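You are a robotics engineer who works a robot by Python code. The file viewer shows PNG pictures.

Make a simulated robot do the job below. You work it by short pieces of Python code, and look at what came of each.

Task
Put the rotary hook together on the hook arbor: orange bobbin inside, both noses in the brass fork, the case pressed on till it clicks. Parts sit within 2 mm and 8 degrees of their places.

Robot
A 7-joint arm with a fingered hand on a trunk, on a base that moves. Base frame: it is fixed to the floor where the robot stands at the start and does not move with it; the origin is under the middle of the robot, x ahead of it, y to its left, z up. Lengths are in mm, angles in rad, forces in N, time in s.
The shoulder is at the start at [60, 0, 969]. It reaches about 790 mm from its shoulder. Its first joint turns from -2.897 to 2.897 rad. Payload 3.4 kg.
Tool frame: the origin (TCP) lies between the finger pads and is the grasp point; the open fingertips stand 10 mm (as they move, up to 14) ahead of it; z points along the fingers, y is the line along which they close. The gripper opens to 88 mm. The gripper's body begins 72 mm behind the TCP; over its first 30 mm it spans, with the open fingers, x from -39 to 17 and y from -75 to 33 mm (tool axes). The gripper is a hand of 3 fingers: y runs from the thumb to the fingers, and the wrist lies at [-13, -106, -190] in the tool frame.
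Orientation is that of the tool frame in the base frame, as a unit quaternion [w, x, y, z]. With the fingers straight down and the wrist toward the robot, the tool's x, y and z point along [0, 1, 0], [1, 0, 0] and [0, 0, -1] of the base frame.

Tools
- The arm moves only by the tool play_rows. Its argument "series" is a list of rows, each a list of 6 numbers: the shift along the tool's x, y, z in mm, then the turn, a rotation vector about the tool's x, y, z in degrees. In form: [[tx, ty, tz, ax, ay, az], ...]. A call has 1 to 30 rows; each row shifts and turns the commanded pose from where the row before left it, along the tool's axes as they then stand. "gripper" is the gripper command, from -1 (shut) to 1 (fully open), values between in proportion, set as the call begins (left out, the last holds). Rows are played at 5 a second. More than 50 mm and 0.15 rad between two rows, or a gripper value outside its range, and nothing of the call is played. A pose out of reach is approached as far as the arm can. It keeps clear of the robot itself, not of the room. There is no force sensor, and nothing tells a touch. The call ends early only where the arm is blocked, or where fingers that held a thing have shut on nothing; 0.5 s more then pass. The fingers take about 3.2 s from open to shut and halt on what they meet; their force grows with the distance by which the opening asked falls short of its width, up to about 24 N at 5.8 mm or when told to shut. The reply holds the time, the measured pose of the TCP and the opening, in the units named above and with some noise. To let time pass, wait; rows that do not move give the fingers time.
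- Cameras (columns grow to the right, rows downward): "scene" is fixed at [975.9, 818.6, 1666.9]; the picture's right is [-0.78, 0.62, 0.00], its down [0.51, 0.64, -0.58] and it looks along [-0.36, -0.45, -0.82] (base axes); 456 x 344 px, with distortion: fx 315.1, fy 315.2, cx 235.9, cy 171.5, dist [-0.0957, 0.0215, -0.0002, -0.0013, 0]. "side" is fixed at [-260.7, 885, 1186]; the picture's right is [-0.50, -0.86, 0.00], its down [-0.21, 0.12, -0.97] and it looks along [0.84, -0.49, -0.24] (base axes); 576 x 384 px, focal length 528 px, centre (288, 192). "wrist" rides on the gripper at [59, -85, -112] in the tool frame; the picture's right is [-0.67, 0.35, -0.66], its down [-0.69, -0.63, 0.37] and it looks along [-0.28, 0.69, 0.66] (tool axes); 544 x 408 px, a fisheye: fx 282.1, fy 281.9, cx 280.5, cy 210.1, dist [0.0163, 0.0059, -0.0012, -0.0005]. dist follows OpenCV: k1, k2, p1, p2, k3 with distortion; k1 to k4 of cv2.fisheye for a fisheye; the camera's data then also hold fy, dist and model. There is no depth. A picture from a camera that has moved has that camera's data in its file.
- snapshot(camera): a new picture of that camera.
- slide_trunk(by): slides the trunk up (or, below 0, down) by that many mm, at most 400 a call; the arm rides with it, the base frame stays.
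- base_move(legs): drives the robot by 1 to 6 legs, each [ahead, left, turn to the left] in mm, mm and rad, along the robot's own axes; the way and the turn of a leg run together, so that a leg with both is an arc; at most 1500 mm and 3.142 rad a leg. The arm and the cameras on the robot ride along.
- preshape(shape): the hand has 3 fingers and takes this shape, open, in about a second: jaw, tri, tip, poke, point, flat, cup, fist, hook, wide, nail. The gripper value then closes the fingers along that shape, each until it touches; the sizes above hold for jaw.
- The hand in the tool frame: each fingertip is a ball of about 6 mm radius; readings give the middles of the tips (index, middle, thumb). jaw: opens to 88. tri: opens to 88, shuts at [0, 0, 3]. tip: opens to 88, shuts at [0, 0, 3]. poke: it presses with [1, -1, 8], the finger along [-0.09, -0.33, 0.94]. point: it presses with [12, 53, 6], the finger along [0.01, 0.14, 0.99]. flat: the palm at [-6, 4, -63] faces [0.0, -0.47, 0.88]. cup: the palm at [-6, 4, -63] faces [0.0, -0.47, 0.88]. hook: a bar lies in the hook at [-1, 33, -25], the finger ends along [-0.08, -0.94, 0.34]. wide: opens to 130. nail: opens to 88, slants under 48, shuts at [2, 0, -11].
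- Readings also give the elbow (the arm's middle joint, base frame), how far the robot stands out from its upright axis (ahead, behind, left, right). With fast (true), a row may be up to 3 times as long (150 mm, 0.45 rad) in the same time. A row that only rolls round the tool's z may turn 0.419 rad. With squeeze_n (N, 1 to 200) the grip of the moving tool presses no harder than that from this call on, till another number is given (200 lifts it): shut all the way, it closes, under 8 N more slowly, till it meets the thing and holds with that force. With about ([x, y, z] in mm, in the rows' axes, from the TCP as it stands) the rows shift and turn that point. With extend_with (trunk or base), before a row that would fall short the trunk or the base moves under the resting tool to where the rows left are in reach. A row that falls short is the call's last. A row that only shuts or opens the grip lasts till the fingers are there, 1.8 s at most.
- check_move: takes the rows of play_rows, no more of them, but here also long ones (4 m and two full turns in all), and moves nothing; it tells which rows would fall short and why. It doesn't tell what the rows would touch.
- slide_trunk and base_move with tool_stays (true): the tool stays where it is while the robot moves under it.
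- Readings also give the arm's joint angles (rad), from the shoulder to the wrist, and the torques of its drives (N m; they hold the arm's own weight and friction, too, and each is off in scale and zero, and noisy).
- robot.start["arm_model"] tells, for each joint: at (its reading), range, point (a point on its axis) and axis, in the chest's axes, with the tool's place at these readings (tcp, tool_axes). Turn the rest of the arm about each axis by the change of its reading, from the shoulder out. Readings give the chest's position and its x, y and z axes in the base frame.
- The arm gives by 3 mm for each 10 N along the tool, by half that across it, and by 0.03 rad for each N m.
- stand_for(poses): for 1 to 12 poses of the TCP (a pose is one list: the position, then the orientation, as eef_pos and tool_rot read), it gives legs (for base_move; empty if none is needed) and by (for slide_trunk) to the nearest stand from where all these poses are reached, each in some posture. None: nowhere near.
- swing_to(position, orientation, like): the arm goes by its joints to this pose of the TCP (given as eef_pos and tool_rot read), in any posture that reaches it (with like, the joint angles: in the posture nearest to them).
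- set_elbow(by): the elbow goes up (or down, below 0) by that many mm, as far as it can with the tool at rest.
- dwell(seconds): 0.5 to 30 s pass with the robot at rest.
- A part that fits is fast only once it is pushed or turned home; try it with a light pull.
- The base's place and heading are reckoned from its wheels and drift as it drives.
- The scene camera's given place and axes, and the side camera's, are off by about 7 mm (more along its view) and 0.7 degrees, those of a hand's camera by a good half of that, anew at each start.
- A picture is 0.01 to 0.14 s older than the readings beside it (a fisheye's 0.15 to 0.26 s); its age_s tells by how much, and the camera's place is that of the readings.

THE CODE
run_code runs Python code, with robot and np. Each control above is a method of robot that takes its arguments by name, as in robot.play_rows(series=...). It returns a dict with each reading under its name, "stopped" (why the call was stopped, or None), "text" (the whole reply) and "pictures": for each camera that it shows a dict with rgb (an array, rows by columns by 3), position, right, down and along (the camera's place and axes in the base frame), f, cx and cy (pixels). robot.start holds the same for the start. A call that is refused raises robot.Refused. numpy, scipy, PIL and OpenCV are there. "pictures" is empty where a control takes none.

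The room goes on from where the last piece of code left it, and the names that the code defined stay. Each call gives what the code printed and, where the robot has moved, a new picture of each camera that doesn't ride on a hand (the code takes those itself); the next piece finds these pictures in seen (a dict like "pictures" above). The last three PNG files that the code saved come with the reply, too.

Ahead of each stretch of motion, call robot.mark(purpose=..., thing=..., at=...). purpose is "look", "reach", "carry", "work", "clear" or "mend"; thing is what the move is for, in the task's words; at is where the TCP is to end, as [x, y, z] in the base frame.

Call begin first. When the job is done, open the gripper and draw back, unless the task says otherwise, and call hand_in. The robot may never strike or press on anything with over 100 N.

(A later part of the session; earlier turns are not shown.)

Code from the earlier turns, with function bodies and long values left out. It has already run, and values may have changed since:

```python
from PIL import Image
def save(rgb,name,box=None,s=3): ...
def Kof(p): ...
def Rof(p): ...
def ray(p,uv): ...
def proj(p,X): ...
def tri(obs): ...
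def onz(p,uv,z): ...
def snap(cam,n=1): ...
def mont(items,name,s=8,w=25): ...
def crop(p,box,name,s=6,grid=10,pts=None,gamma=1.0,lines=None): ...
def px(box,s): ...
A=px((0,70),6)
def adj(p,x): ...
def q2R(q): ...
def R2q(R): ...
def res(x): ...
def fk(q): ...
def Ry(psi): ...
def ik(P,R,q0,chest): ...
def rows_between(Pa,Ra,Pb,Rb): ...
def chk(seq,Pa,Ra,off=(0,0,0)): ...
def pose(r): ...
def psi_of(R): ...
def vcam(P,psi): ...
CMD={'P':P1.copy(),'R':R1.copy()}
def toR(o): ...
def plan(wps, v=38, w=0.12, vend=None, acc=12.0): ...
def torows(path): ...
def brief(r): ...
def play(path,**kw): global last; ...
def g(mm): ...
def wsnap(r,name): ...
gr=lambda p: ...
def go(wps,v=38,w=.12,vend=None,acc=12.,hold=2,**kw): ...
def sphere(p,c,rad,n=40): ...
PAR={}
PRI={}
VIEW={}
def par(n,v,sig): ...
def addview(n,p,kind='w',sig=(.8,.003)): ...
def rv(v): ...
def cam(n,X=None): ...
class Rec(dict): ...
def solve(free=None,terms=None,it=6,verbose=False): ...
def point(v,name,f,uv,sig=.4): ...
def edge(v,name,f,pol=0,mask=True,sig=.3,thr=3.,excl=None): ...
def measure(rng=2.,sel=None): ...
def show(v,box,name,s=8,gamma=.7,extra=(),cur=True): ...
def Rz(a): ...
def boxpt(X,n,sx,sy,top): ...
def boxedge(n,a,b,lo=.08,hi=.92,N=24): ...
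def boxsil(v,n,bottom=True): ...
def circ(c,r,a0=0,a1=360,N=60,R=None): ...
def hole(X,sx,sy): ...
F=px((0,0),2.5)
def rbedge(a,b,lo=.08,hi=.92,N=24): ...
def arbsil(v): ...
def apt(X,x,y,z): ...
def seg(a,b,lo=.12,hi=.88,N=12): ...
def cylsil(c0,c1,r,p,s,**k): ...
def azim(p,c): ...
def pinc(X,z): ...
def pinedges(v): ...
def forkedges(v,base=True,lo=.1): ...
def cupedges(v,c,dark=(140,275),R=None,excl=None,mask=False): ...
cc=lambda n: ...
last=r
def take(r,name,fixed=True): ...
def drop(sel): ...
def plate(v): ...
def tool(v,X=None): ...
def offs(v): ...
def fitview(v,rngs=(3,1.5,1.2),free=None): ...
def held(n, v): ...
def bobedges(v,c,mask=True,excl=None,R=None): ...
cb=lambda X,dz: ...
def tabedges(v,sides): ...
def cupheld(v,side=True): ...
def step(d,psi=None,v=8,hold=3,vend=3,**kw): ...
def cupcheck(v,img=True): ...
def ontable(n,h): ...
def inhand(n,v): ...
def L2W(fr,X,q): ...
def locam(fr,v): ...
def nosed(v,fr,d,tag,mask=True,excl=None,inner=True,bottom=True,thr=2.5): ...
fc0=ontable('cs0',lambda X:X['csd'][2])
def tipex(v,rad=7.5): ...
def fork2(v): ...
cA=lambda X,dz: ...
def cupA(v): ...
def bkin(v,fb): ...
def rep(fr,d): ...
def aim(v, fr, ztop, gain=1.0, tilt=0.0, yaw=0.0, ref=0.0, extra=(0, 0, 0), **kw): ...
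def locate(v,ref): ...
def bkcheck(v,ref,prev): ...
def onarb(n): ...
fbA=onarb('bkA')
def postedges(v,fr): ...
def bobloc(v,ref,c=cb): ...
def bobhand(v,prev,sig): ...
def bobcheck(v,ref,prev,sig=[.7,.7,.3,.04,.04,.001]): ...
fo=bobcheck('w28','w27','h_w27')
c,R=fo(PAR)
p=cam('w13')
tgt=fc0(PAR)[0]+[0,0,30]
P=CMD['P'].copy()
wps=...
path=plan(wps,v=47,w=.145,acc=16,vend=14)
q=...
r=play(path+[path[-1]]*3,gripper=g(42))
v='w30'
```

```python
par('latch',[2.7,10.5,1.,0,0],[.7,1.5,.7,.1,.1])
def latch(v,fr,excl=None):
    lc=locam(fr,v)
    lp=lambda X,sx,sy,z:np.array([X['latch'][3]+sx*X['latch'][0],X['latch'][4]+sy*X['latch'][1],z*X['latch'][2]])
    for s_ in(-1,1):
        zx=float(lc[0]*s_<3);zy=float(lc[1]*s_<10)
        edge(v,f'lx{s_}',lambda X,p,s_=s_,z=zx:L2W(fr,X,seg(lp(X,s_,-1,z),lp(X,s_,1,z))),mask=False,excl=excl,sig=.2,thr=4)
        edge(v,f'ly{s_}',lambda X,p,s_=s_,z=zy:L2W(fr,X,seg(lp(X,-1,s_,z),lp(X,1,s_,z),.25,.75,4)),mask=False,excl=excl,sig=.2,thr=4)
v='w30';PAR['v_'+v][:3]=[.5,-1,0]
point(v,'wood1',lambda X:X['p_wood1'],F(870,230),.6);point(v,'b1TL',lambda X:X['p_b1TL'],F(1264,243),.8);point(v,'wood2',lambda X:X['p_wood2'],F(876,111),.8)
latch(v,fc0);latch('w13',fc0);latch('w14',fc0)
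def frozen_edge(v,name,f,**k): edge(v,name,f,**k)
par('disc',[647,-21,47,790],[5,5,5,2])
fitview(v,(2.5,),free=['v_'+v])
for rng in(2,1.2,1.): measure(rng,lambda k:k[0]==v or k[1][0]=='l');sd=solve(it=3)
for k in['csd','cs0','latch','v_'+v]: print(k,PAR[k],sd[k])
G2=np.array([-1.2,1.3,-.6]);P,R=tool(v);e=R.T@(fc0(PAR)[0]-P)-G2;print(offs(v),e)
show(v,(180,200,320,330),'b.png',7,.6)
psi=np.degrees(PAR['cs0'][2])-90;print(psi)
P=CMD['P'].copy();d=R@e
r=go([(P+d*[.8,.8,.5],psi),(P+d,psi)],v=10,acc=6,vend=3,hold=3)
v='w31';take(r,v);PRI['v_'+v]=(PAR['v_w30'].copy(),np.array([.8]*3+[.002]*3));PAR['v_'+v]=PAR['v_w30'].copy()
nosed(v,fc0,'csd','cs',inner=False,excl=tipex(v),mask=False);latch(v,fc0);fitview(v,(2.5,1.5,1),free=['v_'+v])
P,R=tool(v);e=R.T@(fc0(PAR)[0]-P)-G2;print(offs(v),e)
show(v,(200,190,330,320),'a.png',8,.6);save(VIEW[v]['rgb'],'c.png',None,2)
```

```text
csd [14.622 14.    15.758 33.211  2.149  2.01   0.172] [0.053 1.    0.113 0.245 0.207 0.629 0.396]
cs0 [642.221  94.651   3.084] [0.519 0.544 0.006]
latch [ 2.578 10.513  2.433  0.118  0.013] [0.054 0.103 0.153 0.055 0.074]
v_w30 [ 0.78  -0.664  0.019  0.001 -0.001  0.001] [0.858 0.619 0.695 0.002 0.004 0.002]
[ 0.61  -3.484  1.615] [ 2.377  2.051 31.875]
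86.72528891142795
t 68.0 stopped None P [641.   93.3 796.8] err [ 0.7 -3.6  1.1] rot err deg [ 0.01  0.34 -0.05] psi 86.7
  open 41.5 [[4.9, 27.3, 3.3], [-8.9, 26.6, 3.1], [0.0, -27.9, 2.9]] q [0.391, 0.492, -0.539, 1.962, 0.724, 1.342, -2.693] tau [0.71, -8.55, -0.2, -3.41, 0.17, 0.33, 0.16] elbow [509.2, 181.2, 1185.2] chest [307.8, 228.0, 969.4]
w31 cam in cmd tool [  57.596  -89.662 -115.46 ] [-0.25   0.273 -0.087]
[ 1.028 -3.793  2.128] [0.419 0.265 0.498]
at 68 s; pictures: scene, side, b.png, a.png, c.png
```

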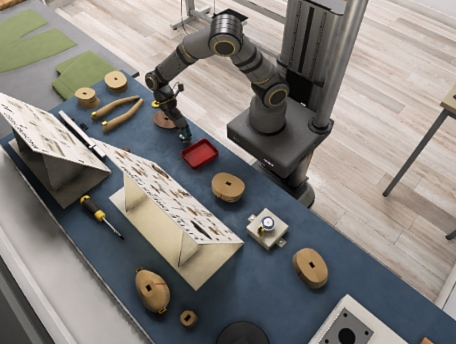

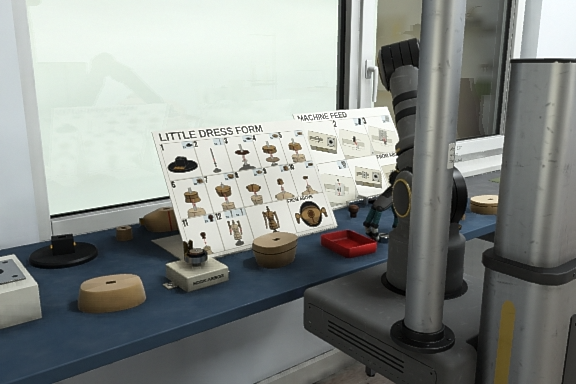

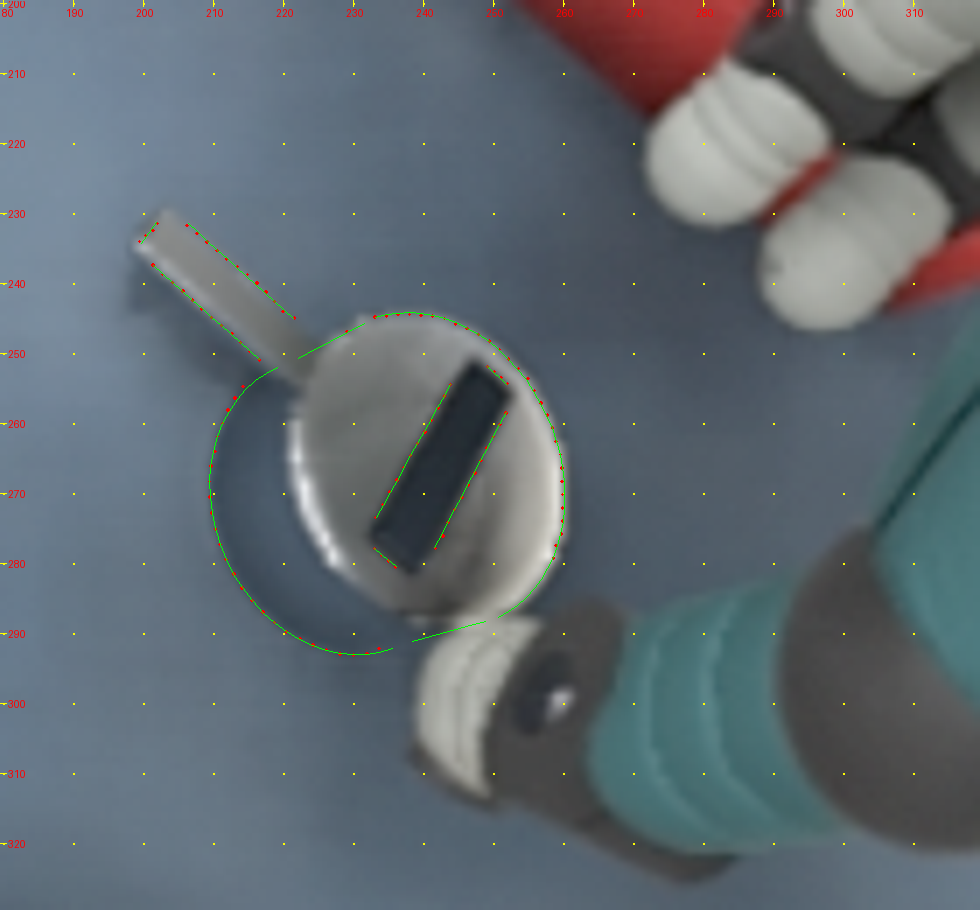

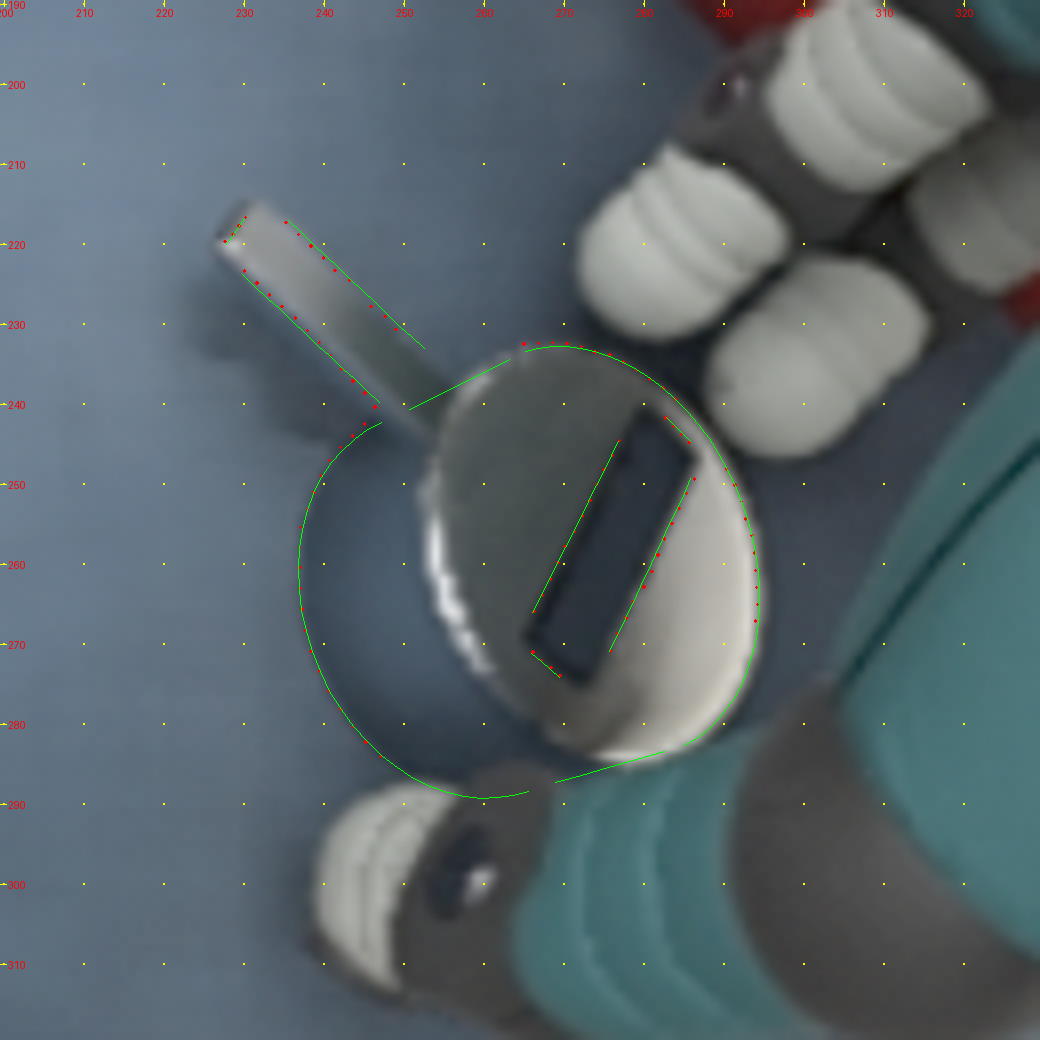

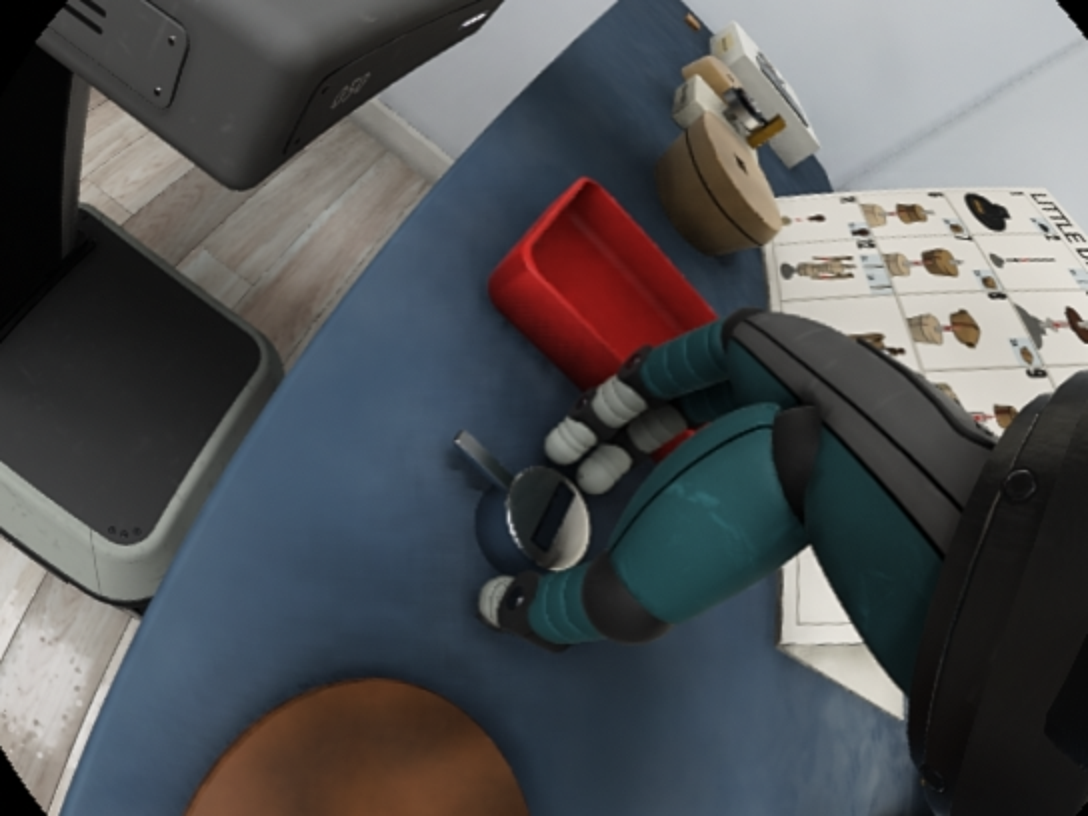

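```python
r=play([(CMD['P'],CMD['R'])]*3,gripper=-1,squeeze_n=8)
v='w32';take(r,v);solve(it=2)
P,R=tool('w31');h=R.T@(fc0(PAR)[0]-P);par('csh',np.r_[h,0,0,0],[2,2,.3,.02,.02,.1]);fc=inhand('csh',v)
nosed(v,fc,'csd','cs',inner=False,excl=tipex(v,6.5),mask=False);latch(v,fc,excl=tipex(v,5.5)[6:]);fitview(v,(2.5,1.5,1),free=['csh']);print(h,PAR['csh'],PAR['csd'])
show(v,(200,190,330,320),'a.png',8,.6)
psi=np.degrees(PAR['arb'][2]-PAR['csh'][5])-90;print(psi)
tgt=pinc(PAR,58)-Ry(psi)@PAR['csh'][:3]-[2.4,0,2];P=CMD['P'].copy()
wps=[(P+[0,0,35],84),((665,75,885),52),((695,80,915),3),((685,220,920),-48),((660,420,905),-76),(tgt+[0,-25,12],psi+.5),(tgt,psi)]
path=plan(wps,v=47,w=.145,acc=16,vend=14);print(len(path),robot.check_move(series=torows(path)[:30])['text'])
```

```text
t 70.5 stopped None P [641.1  93.3 796.8] err [ 0.8 -3.6  1.1] rot err deg [-0.11  0.23 -0.05] psi 86.7
  open 22.8 [[4.9, 17.9, 4.2], [-10.2, 16.9, 3.6], [0.3, -20.0, 2.6]] q [0.391, 0.49, -0.539, 1.963, 0.724, 1.34, -2.693] tau [0.37, -8.89, -0.27, -3.12, 0.27, 0.28, 0.19] elbow [509.2, 181.2, 1185.2] chest [307.8, 228.0, 969.4]
w32 cam in cmd tool [  57.601  -89.562 -115.46 ] [-0.261  0.263 -0.092]
[-0.747  1.625 -0.027] [-1.613  1.161 -0.382 -0.011  0.037  0.027] [14.624 14.    15.741 33.207  2.2    1.575  0.585]
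-83.75939335360844
27 every row is in reach
fingertips at the last pose, as now bent (base frame): [[657.0, 538.0, 864.0], [642.0, 537.0, 865.0], [648.0, 574.0, 866.0]]
at 71 s; pictures: scene, side, a.png
```

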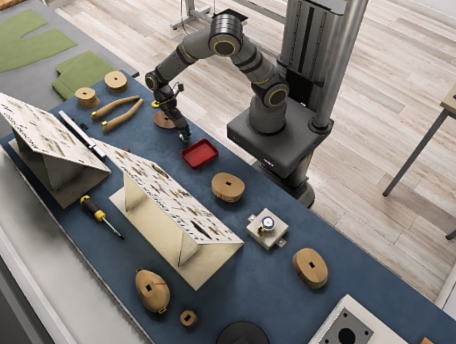

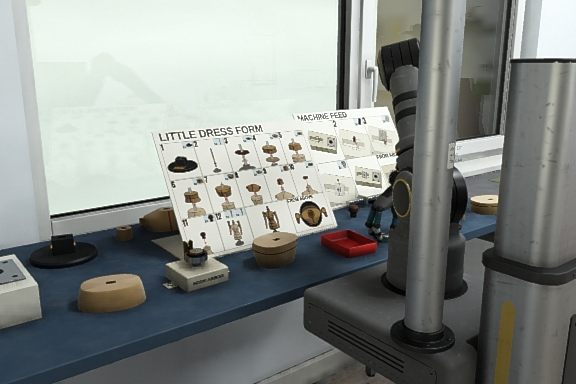

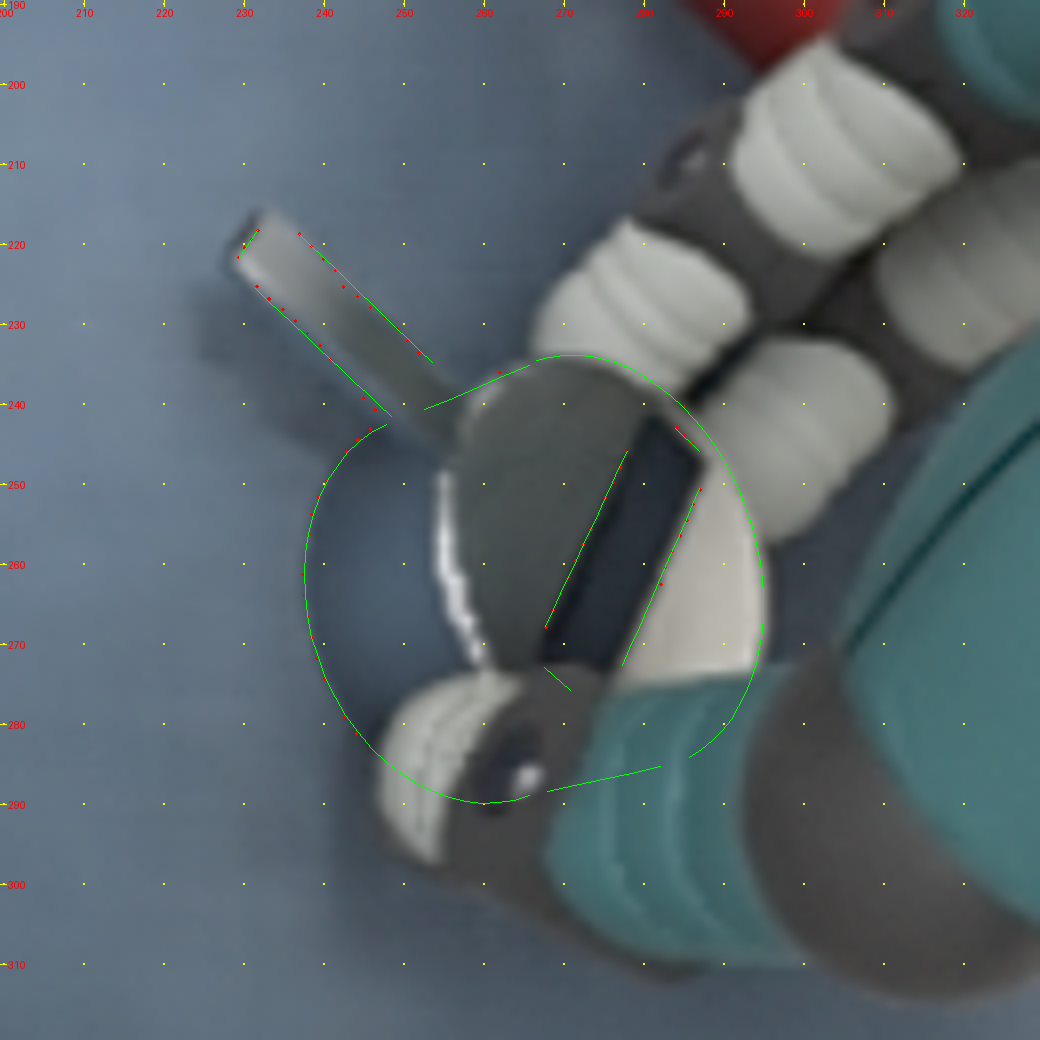

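```python
robot.mark(purpose='carry',thing='bobbin case',at=[float(x) for x in pinc(PAR,37)])
r=play(path+[path[-1]]*3)
def cscheck(v,ref,prev,sig=[.7,.7,.35,.04,.04,.05],nose=True):
    take(last,v);locate(v,ref);n='h_'+v;par(n,PAR[prev],sig);fr=inhand(n,v);ex=tipex(v,6.3)[6:]
    nosed(v,fr,'csd','cs',inner=False,excl=ex,mask=False);latch(v,fr,excl=tipex(v,5.5)[6:])
    if not nose: drop(lambda k:k[0]==v and k[1][:3]=='csn')
    fitview(v,(2,1.2,1),free=[n])
    print('in hand',PAR[n],'offs',offs(v));rep(fr,'csd')
    ex=[L2W(fbA,PAR,circ([0,0,0],15.2)),L2W(fbA,PAR,circ([0,0,0],17.95))]
    show(v,(170,185,320,320),'a.png',8,.6,extra=ex);show('sd'+v,(170,220,225,275),'b.png',14,.7,extra=[L2W(fr,PAR,circ([0,0,0],14.6)),L2W(fr,PAR,circ([0,0,-15.7],14.6))])
    return fr
fc=cscheck('w33','w17','csh');show('scw33',(240,195,295,250),'c.png',14,.7,extra=[circ(fc(PAR)[0],14.6)])
```

```text
t 76.8 stopped None P [647.9 556.7 867.4] err [-1.5 -1.6  0.3] rot err deg [-0.01  0.11  0.41] psi -83.3
  open 22.0 [[5.1, 16.9, 3.2], [-9.2, 16.5, 2.4], [0.4, -18.9, 2.9]] q [1.641, -1.014, 2.019, 1.255, 0.323, 1.691, 2.059] tau [0.79, 10.86, -3.85, -2.34, -0.41, 0.06, 0.11] elbow [378.9, 469.4, 1093.8] chest [306.9, 229.3, 968.7]
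w33 cam in cmd tool [  57.027  -83.547 -112.948] [-0.006  0.147  0.478]
in hand [-1.945  0.643 -0.478 -0.037  0.103  0.057] offs [0.696 0.922 1.299]
top [-1.967  1.44  57.414] bottom [-0.401  0.96  41.758] tilt deg [-5.7    1.747] yaw err 2.19 nose in fork [29.025  2.97  60.29 ]
at 77 s; pictures: scene, side, a.png, b.png, c.png
```

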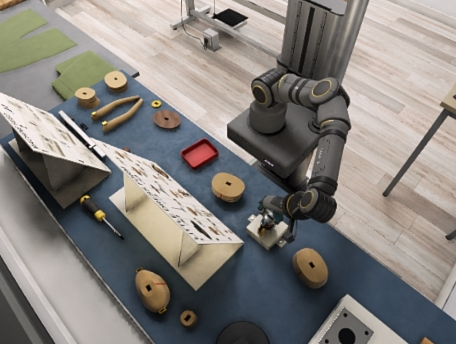

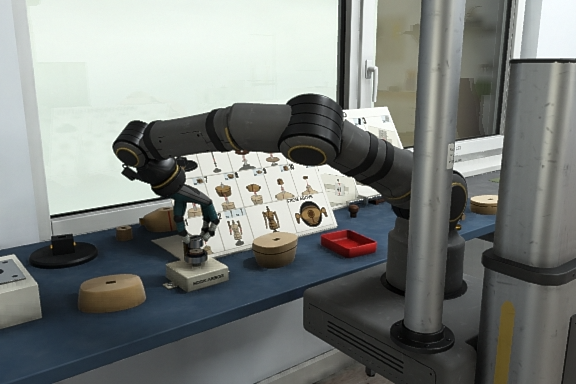

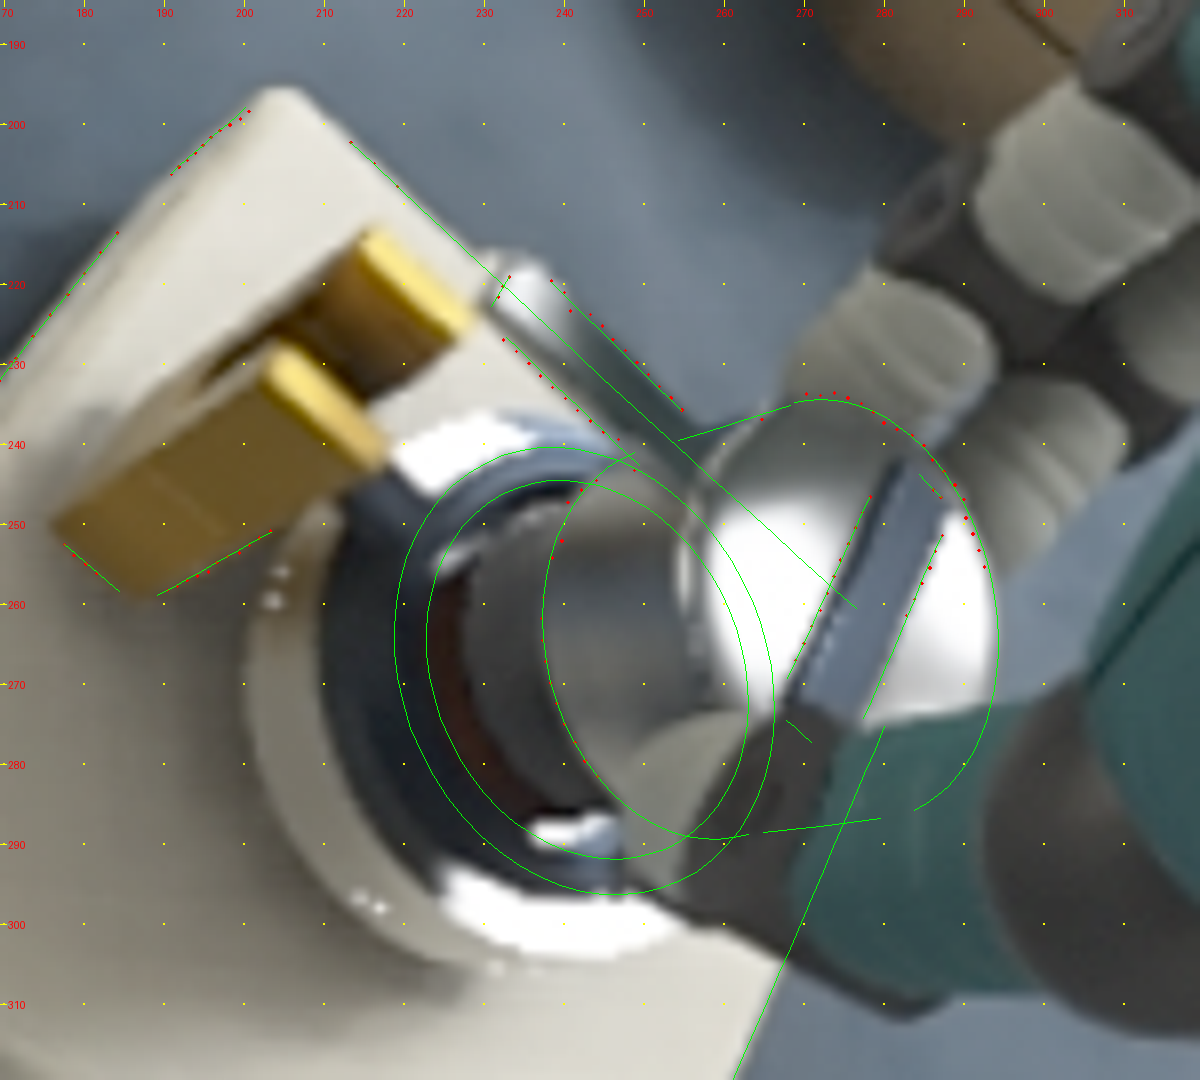

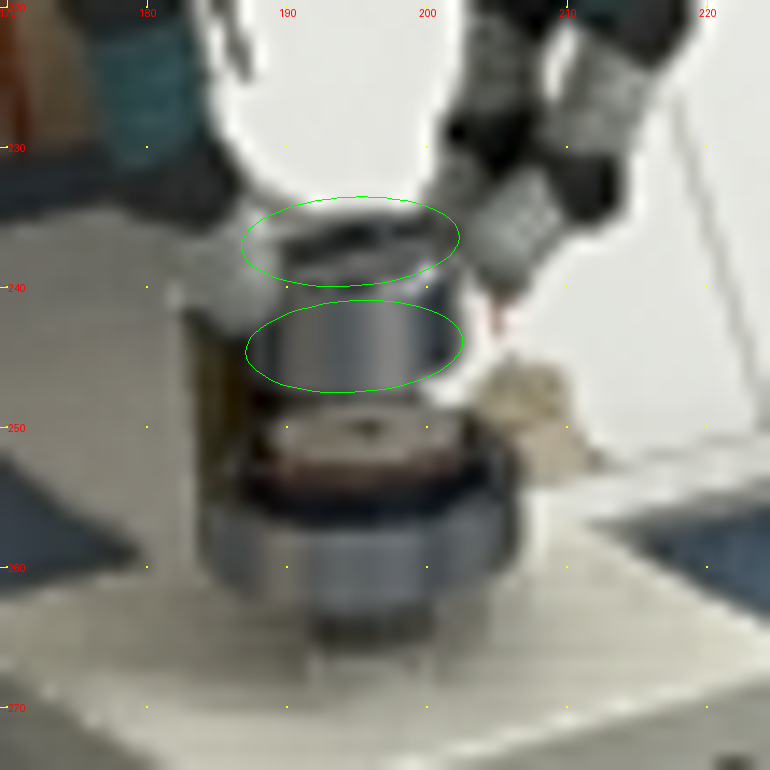

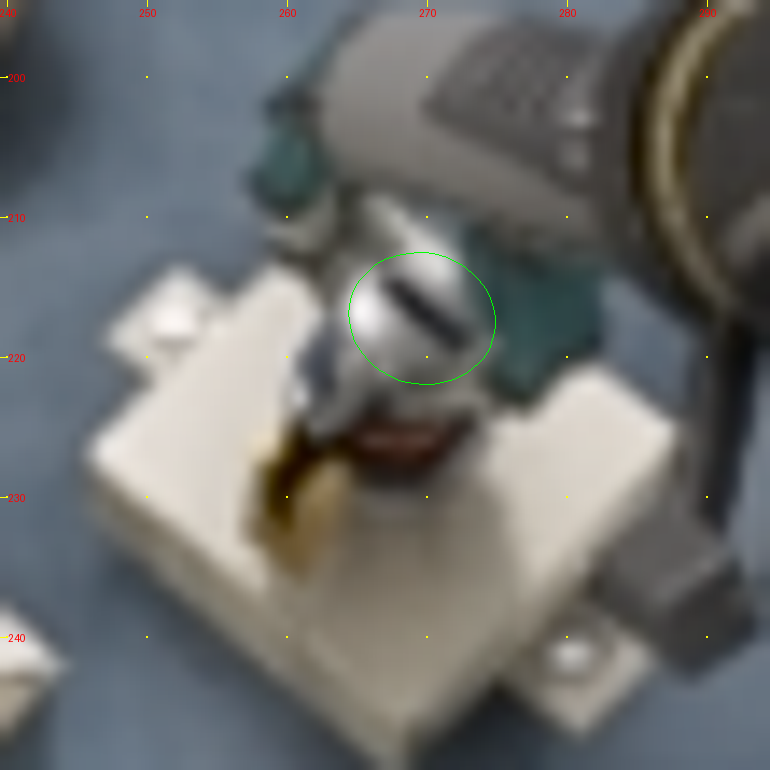

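```python
box=(222,205,302,295)
Image.fromarray(np.hstack([np.array(crop(cam(u),box,None,7,gamma=.7)) for u in('w31','w32','w33')])).save('a.png')
nose=np.array([[14,-2.3,0],[33.5,-2.3,0],[33.5,2.3,0],[14,2.3,0]])
p=cam('sdw33');Image.fromarray(np.hstack([np.array(crop(p,(178,225,210,255),None,22,gamma=.9,lines=l)) for l in(None,[proj(p,L2W(fc,PAR,nose)),proj(p,L2W(fc,PAR,[[0,-10.5,2.4],[0,10.5,2.4]]))])])).save('b.png')
p=cam('scw33');Image.fromarray(np.hstack([np.array(crop(p,(252,205,282,240),None,22,gamma=.9,lines=l)) for l in(None,[proj(p,L2W(fc,PAR,nose)),proj(p,L2W(fc,PAR,[[0,-10.5,2.4],[0,10.5,2.4]]))])])).save('c.png')
for use in(['csb','lx','cso','csn1','csn-1','csne'],['csb','lx','cso'],['lx','cso','csn1','csn-1'],['csb','cso','csn1','csn-1']):
    old=PAR['h_w33'].copy();s_=solve(['h_w33'],terms=lambda k:k[0]=='w33' and any(k[1].startswith(u) for u in use));print(use,PAR['h_w33'],s_['h_w33']);PAR['h_w33']=old
```

```text
['csb', 'lx', 'cso', 'csn1', 'csn-1', 'csne'] [-1.916  0.643 -0.523 -0.037  0.104  0.059] [0.121 0.194 0.238 0.011 0.01  0.007]
['csb', 'lx', 'cso'] [-1.831  0.859 -0.631 -0.004  0.108  0.031] [0.149 0.223 0.283 0.017 0.013 0.014]
['lx', 'cso', 'csn1', 'csn-1'] [-1.941  0.796 -0.507 -0.029  0.09   0.054] [0.167 0.312 0.306 0.017 0.022 0.011]
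['csb', 'cso', 'csn1', 'csn-1'] [-1.61   0.991 -0.406 -0.014  0.08   0.052] [0.189 0.244 0.316 0.017 0.022 0.018]
at 77 s; pictures: a.png, b.png, c.png
```

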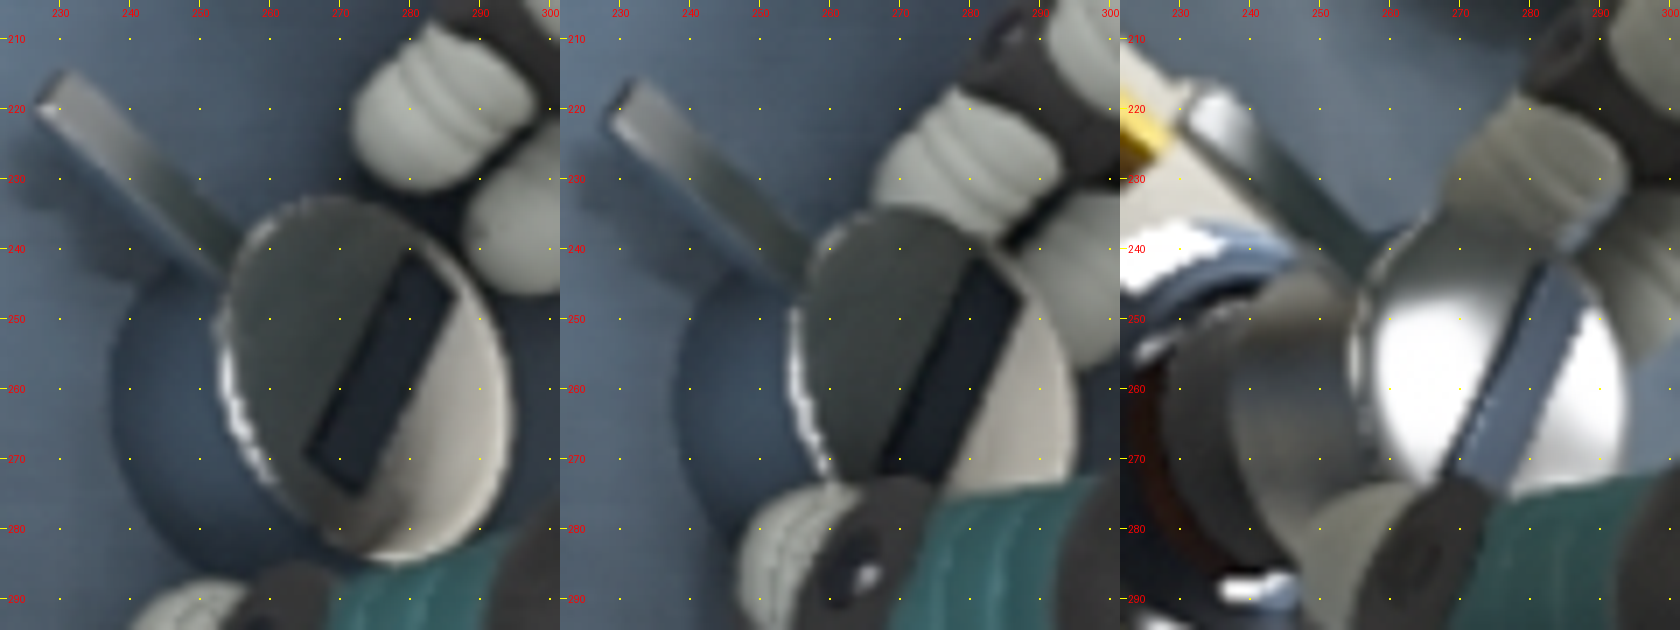

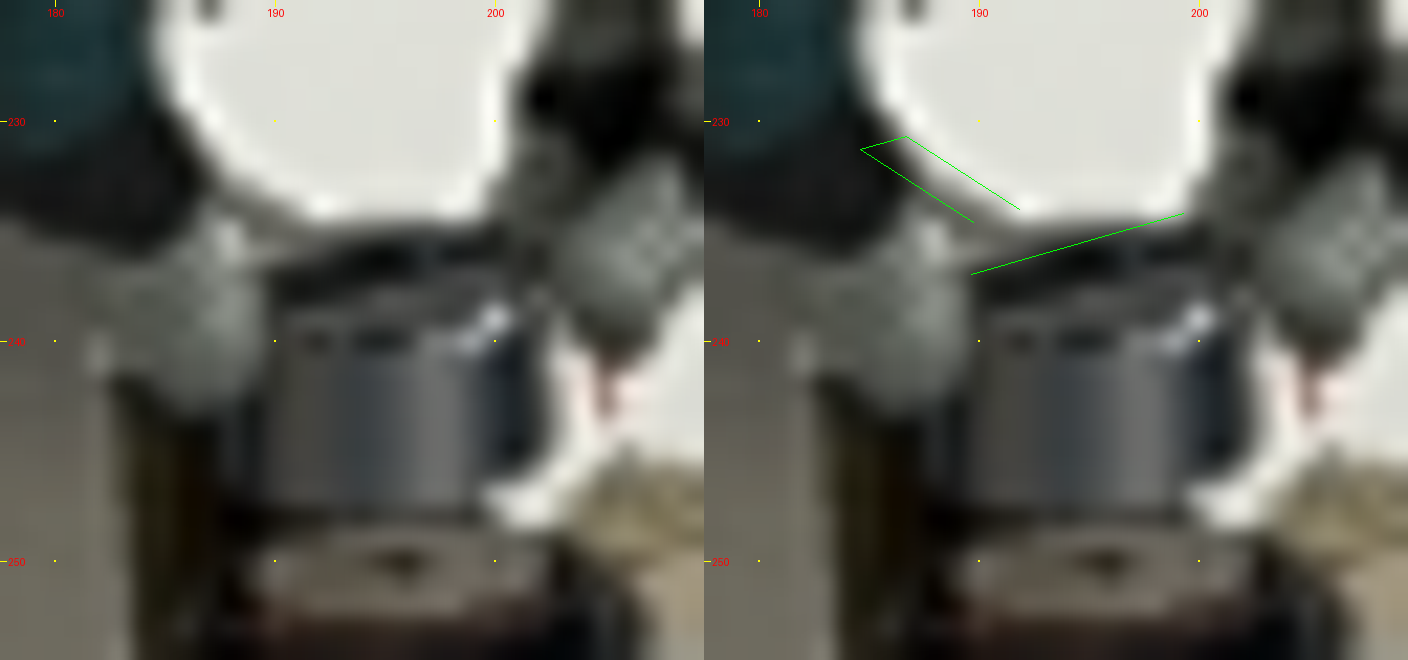

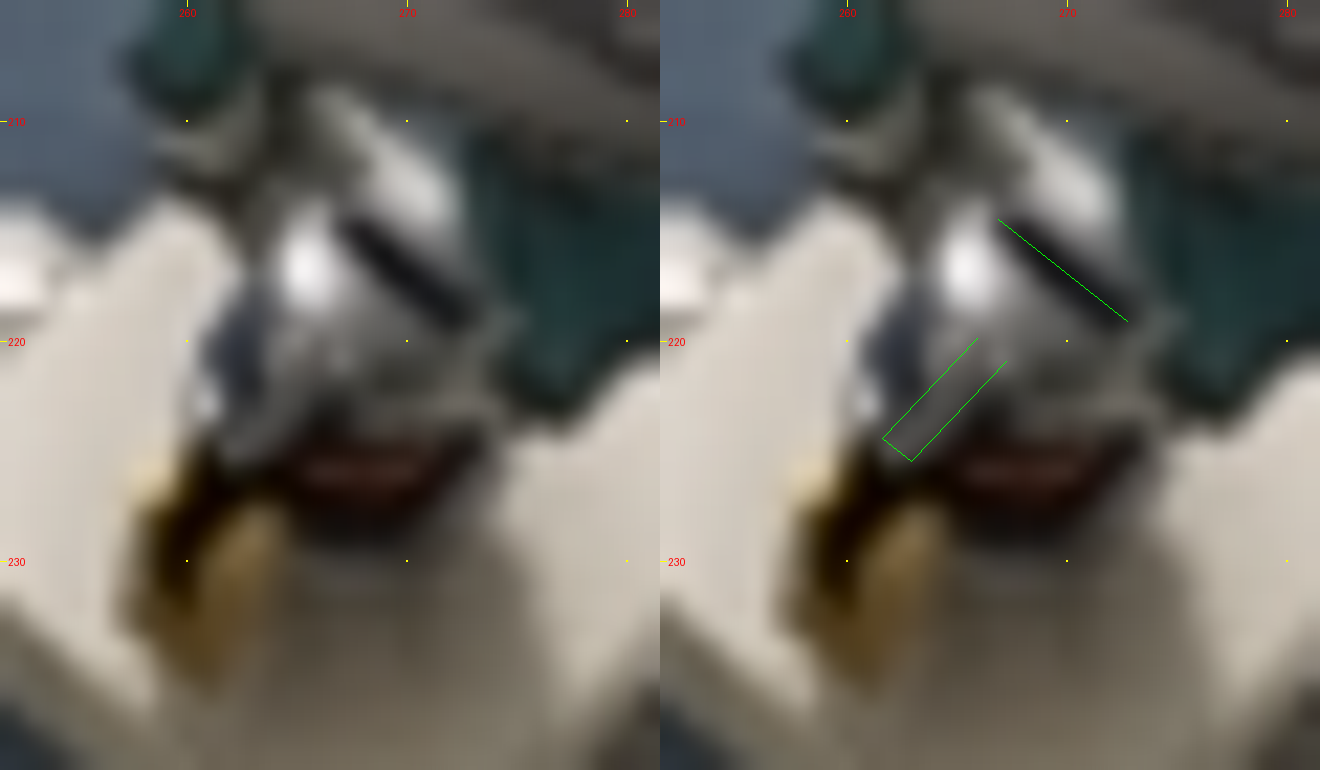

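```python
PAR['h_w33']=np.array([-1.8,.8,-.5,-.022,.092,.051])
aim('w33',fc,47,tilt=1,yaw=1,ref=12,extra=(.15,.05,0),vv=5);fc=cscheck('w34','w33','h_w33',sig=[.4,.4,.25,.02,.02,.03])
```

```text
move [  1.937  -1.276 -10.564] [ 0.943  4.955 -1.774]
t 78.3 stopped None P [652.5 554.7 857.9] err [ 1.2 -2.4  1.4] rot err deg [-0.18  0.03 -0.1 ] psi -85.7
  open 23.3 [[5.1, 16.9, 3.2], [-10.0, 17.8, 2.8], [1.3, -19.6, 3.2]] q [1.74, -1.021, 2.087, 1.199, 0.349, 1.738, 2.046] tau [0.67, 10.89, -3.21, -3.08, -0.36, 0.18, 0.16] elbow [405.5, 466.9, 1088.6] chest [307.0, 229.3, 969.2]
w34 cam in cmd tool [  59.96   -80.782 -112.84 ] [-0.228  0.071 -0.109]
in hand [-1.852  0.71  -0.708 -0.036  0.089  0.042] offs [ 2.928 -0.681  1.511]
top [ 2.338 -1.437 47.43 ] bottom [ 2.309 -1.74  31.692] tilt deg [0.106 1.105] yaw err -1.0 nose in fork [33.052 -2.184 47.302]
at 78 s; pictures: scene, side, a.png, b.png
```

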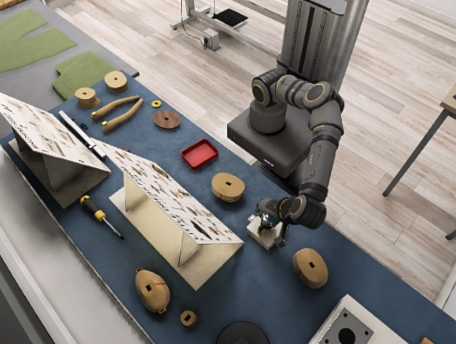

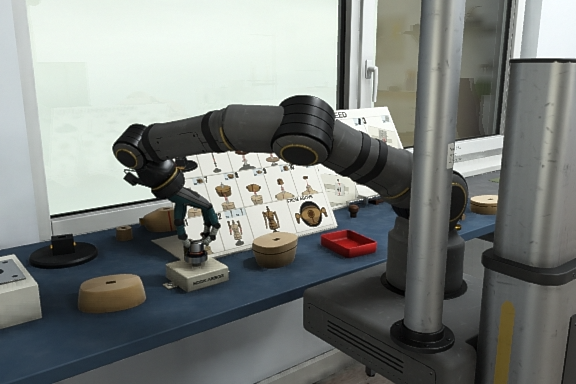

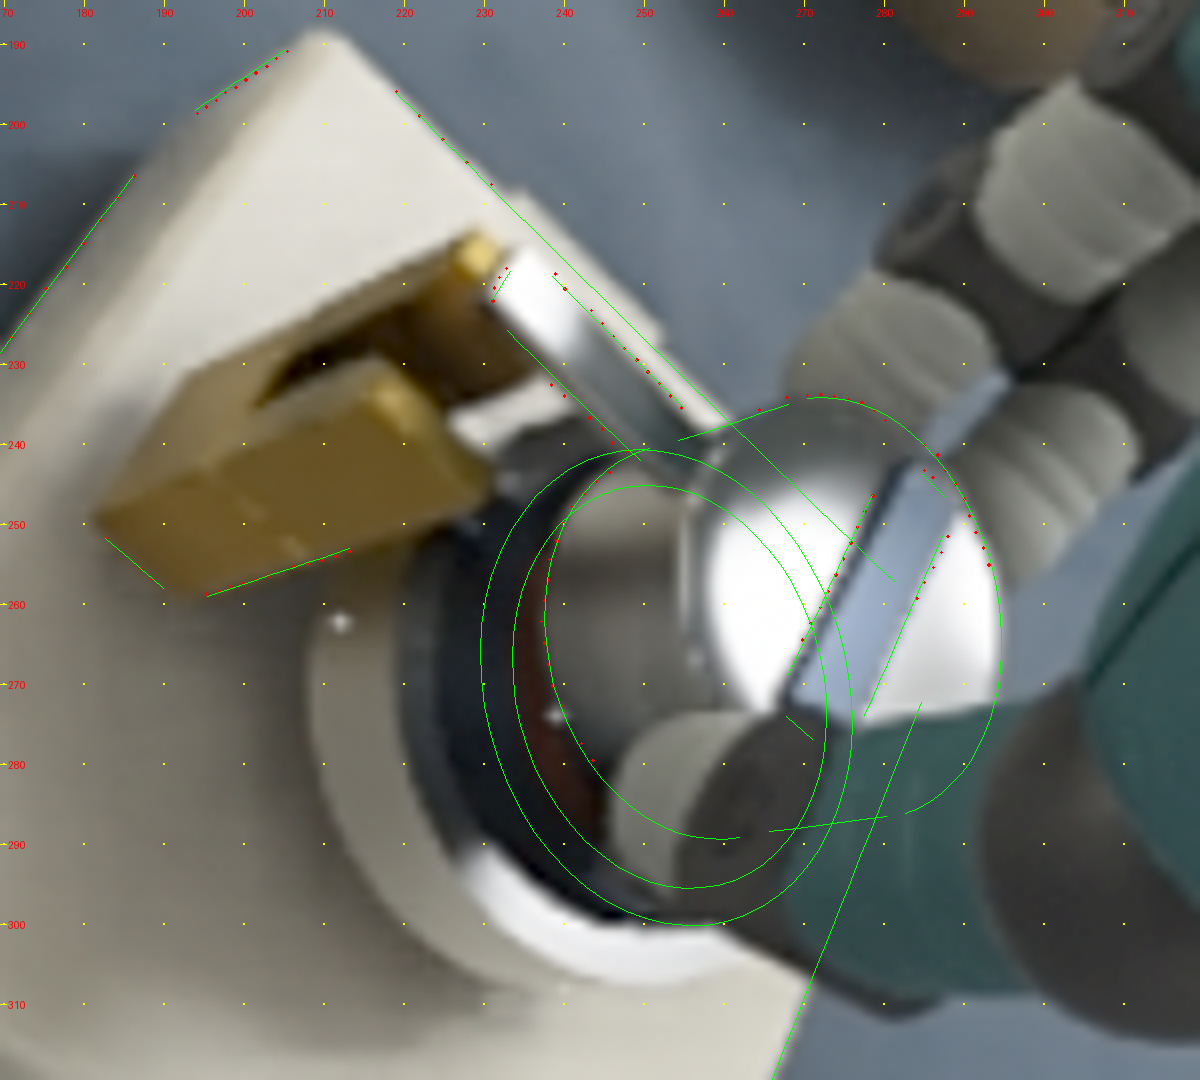

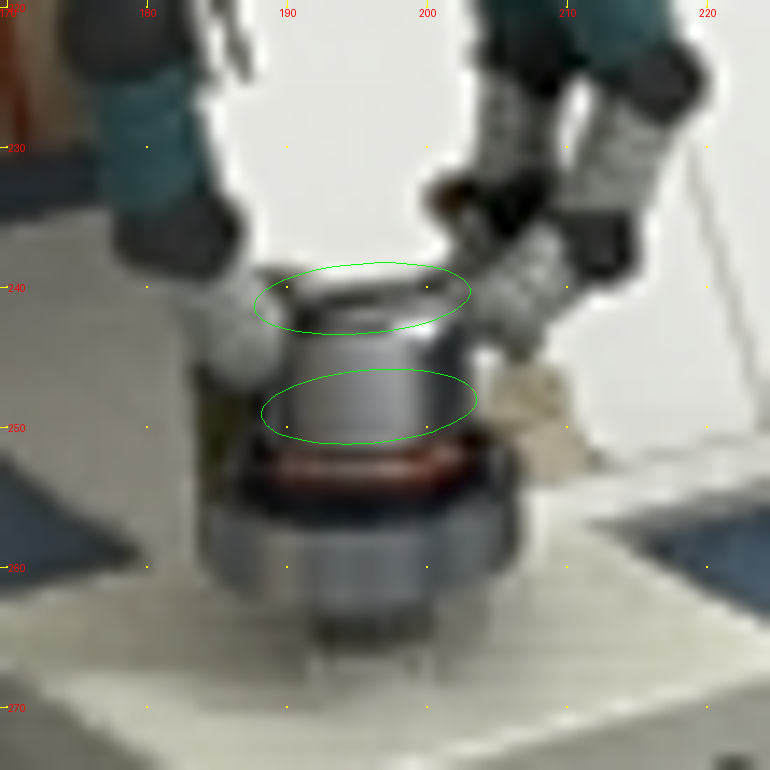

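```python
aim('w34',fc,46.4,gain=.85,yaw=.6,ref=14,extra=(.15,.05,0),vv=2);fc=cscheck('w35','w34','h_w34',sig=[.4,.4,.25,.02,.02,.03])
```

```text
move [-1.826  1.516 -1.03 ] [0.  0.  0.6]
t 79.4 stopped None P [650.1 554.6 856.6] err [ 0.6 -4.   1.1] rot err deg [-0.28  0.13 -0.23] psi -85.2
  open 23.0 [[5.1, 16.9, 3.2], [-10.0, 17.8, 2.8], [-0.6, -19.6, 2.8]] q [1.73, -1.019, 2.087, 1.208, 0.347, 1.731, 2.042] tau [0.91, 10.5, -3.36, -3.26, -0.37, 0.2, 0.15] elbow [398.4, 465.0, 1093.4] chest [306.9, 229.3, 969.2]
w35 cam in cmd tool [  60.364  -80.896 -114.106] [-0.194  0.071 -0.085]
in hand [-1.82   0.785 -0.761 -0.017  0.063  0.027] offs [ 2.913 -1.617  2.086]
top [ 0.548 -0.947 47.023] bottom [ 0.076 -0.988 31.289] tilt deg [1.722 0.152] yaw err -1.33 nose in fork [31.327 -1.636 46.088]
at 79 s; pictures: scene, side, a.png, b.png
```

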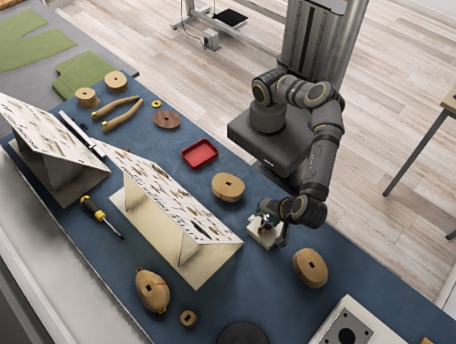

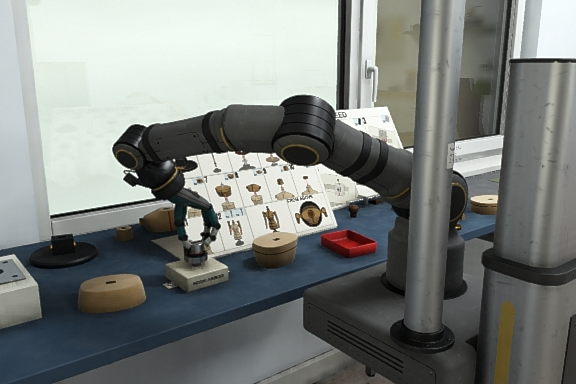

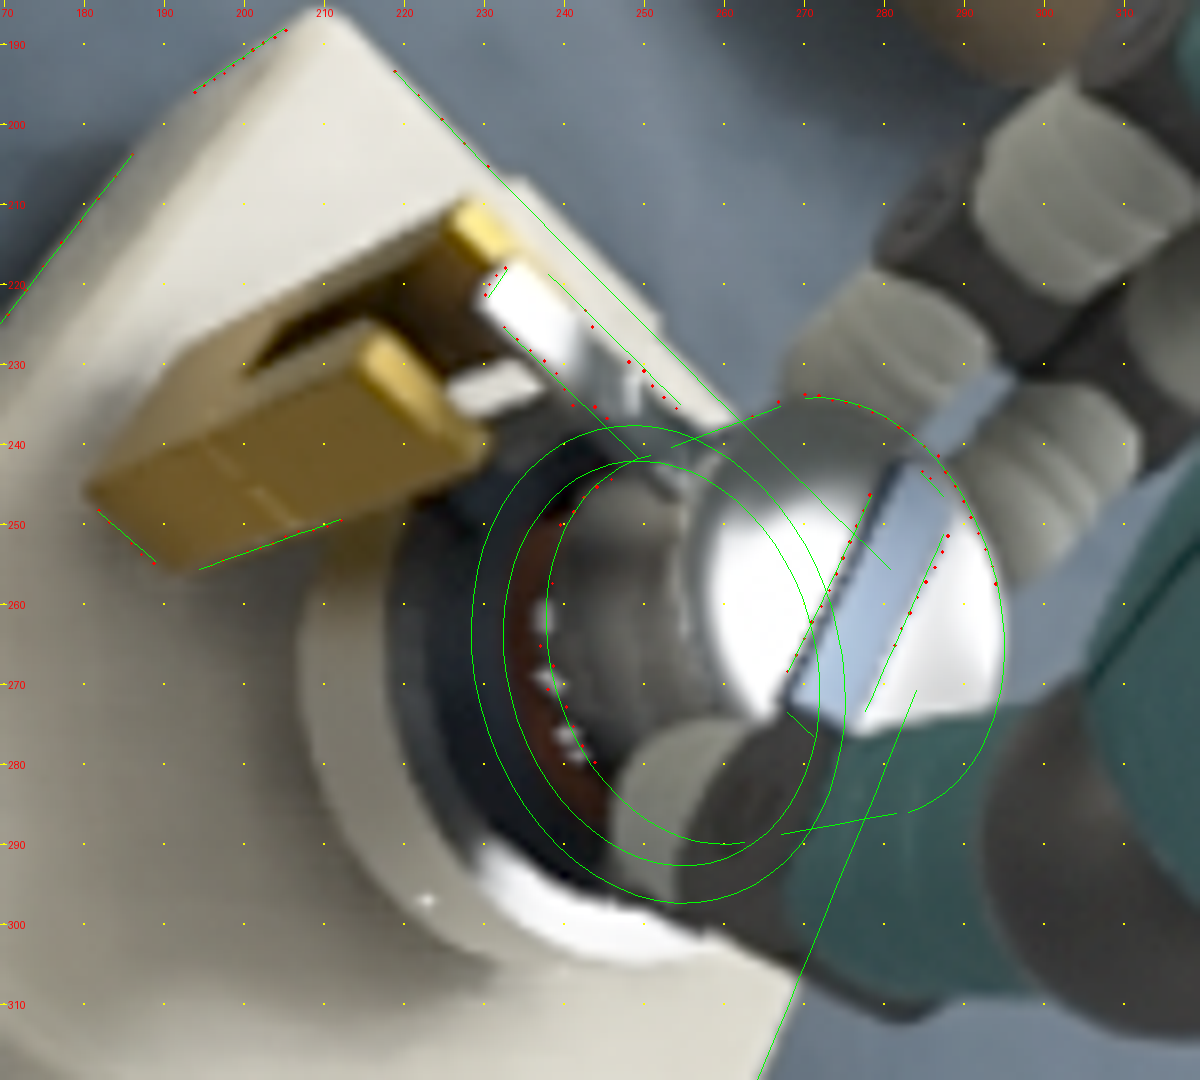

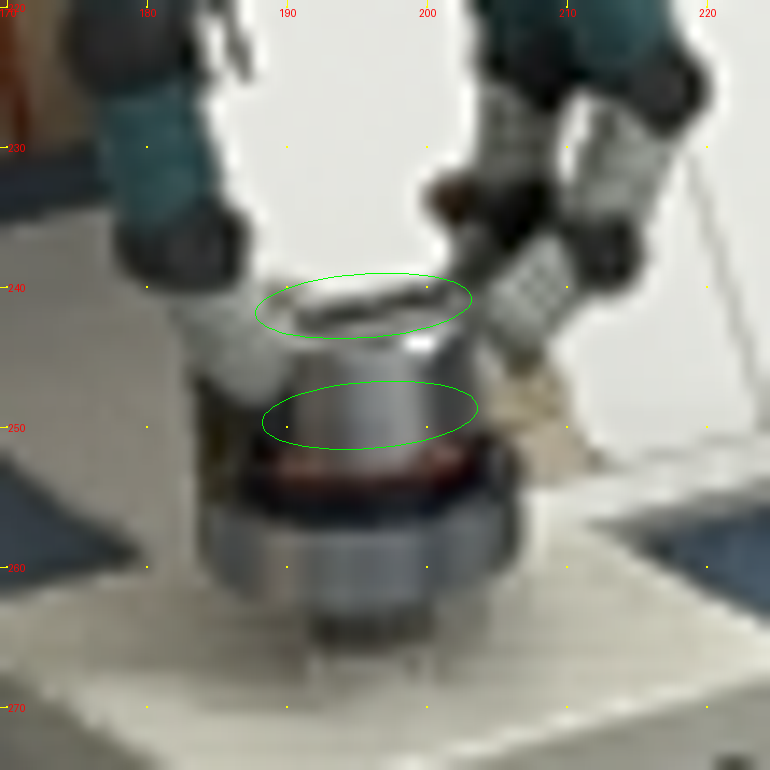

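```python
P=CMD['P'];R2=Rz(np.radians(.6))@CMD['R'];go([(P+[-.1,.8,-.7],R2),(P+[-.1,.8,-5],R2)],v=1.8,acc=1.2,vend=1.8,hold=3);fc=cscheck('w36','w35','h_w35',sig=[.4,.4,.4,.03,.03,.03])
```

```text
t 80.9 stopped None P [650.1 556.1 853.2] err [ 0.7 -3.3  2.7] rot err deg [-0.37  0.01 -0.37] psi -84.8
  open 24.1 [[6.5, 17.5, 2.5], [-8.6, 18.1, 3.1], [-0.5, -18.0, 2.5]] q [1.728, -1.028, 2.089, 1.21, 0.349, 1.723, 2.039] tau [1.05, 8.8, -1.82, -2.34, 0.06, -0.32, 0.14] elbow [400.8, 468.7, 1090.9] chest [306.6, 229.0, 969.2]
w36 cam in cmd tool [  58.815  -80.204 -114.694] [-0.334 -0.064 -0.264]
in hand [-1.387  0.804 -0.535 -0.004  0.083  0.044] offs [ 3.071 -1.606  3.063]
top [ 1.023 -0.126 42.734] bottom [ 0.87   0.048 26.995] tilt deg [ 0.558 -0.631] yaw err 0.09 nose in fork [31.93  -0.117 42.482]
at 81 s; pictures: scene, side, a.png, b.png
```

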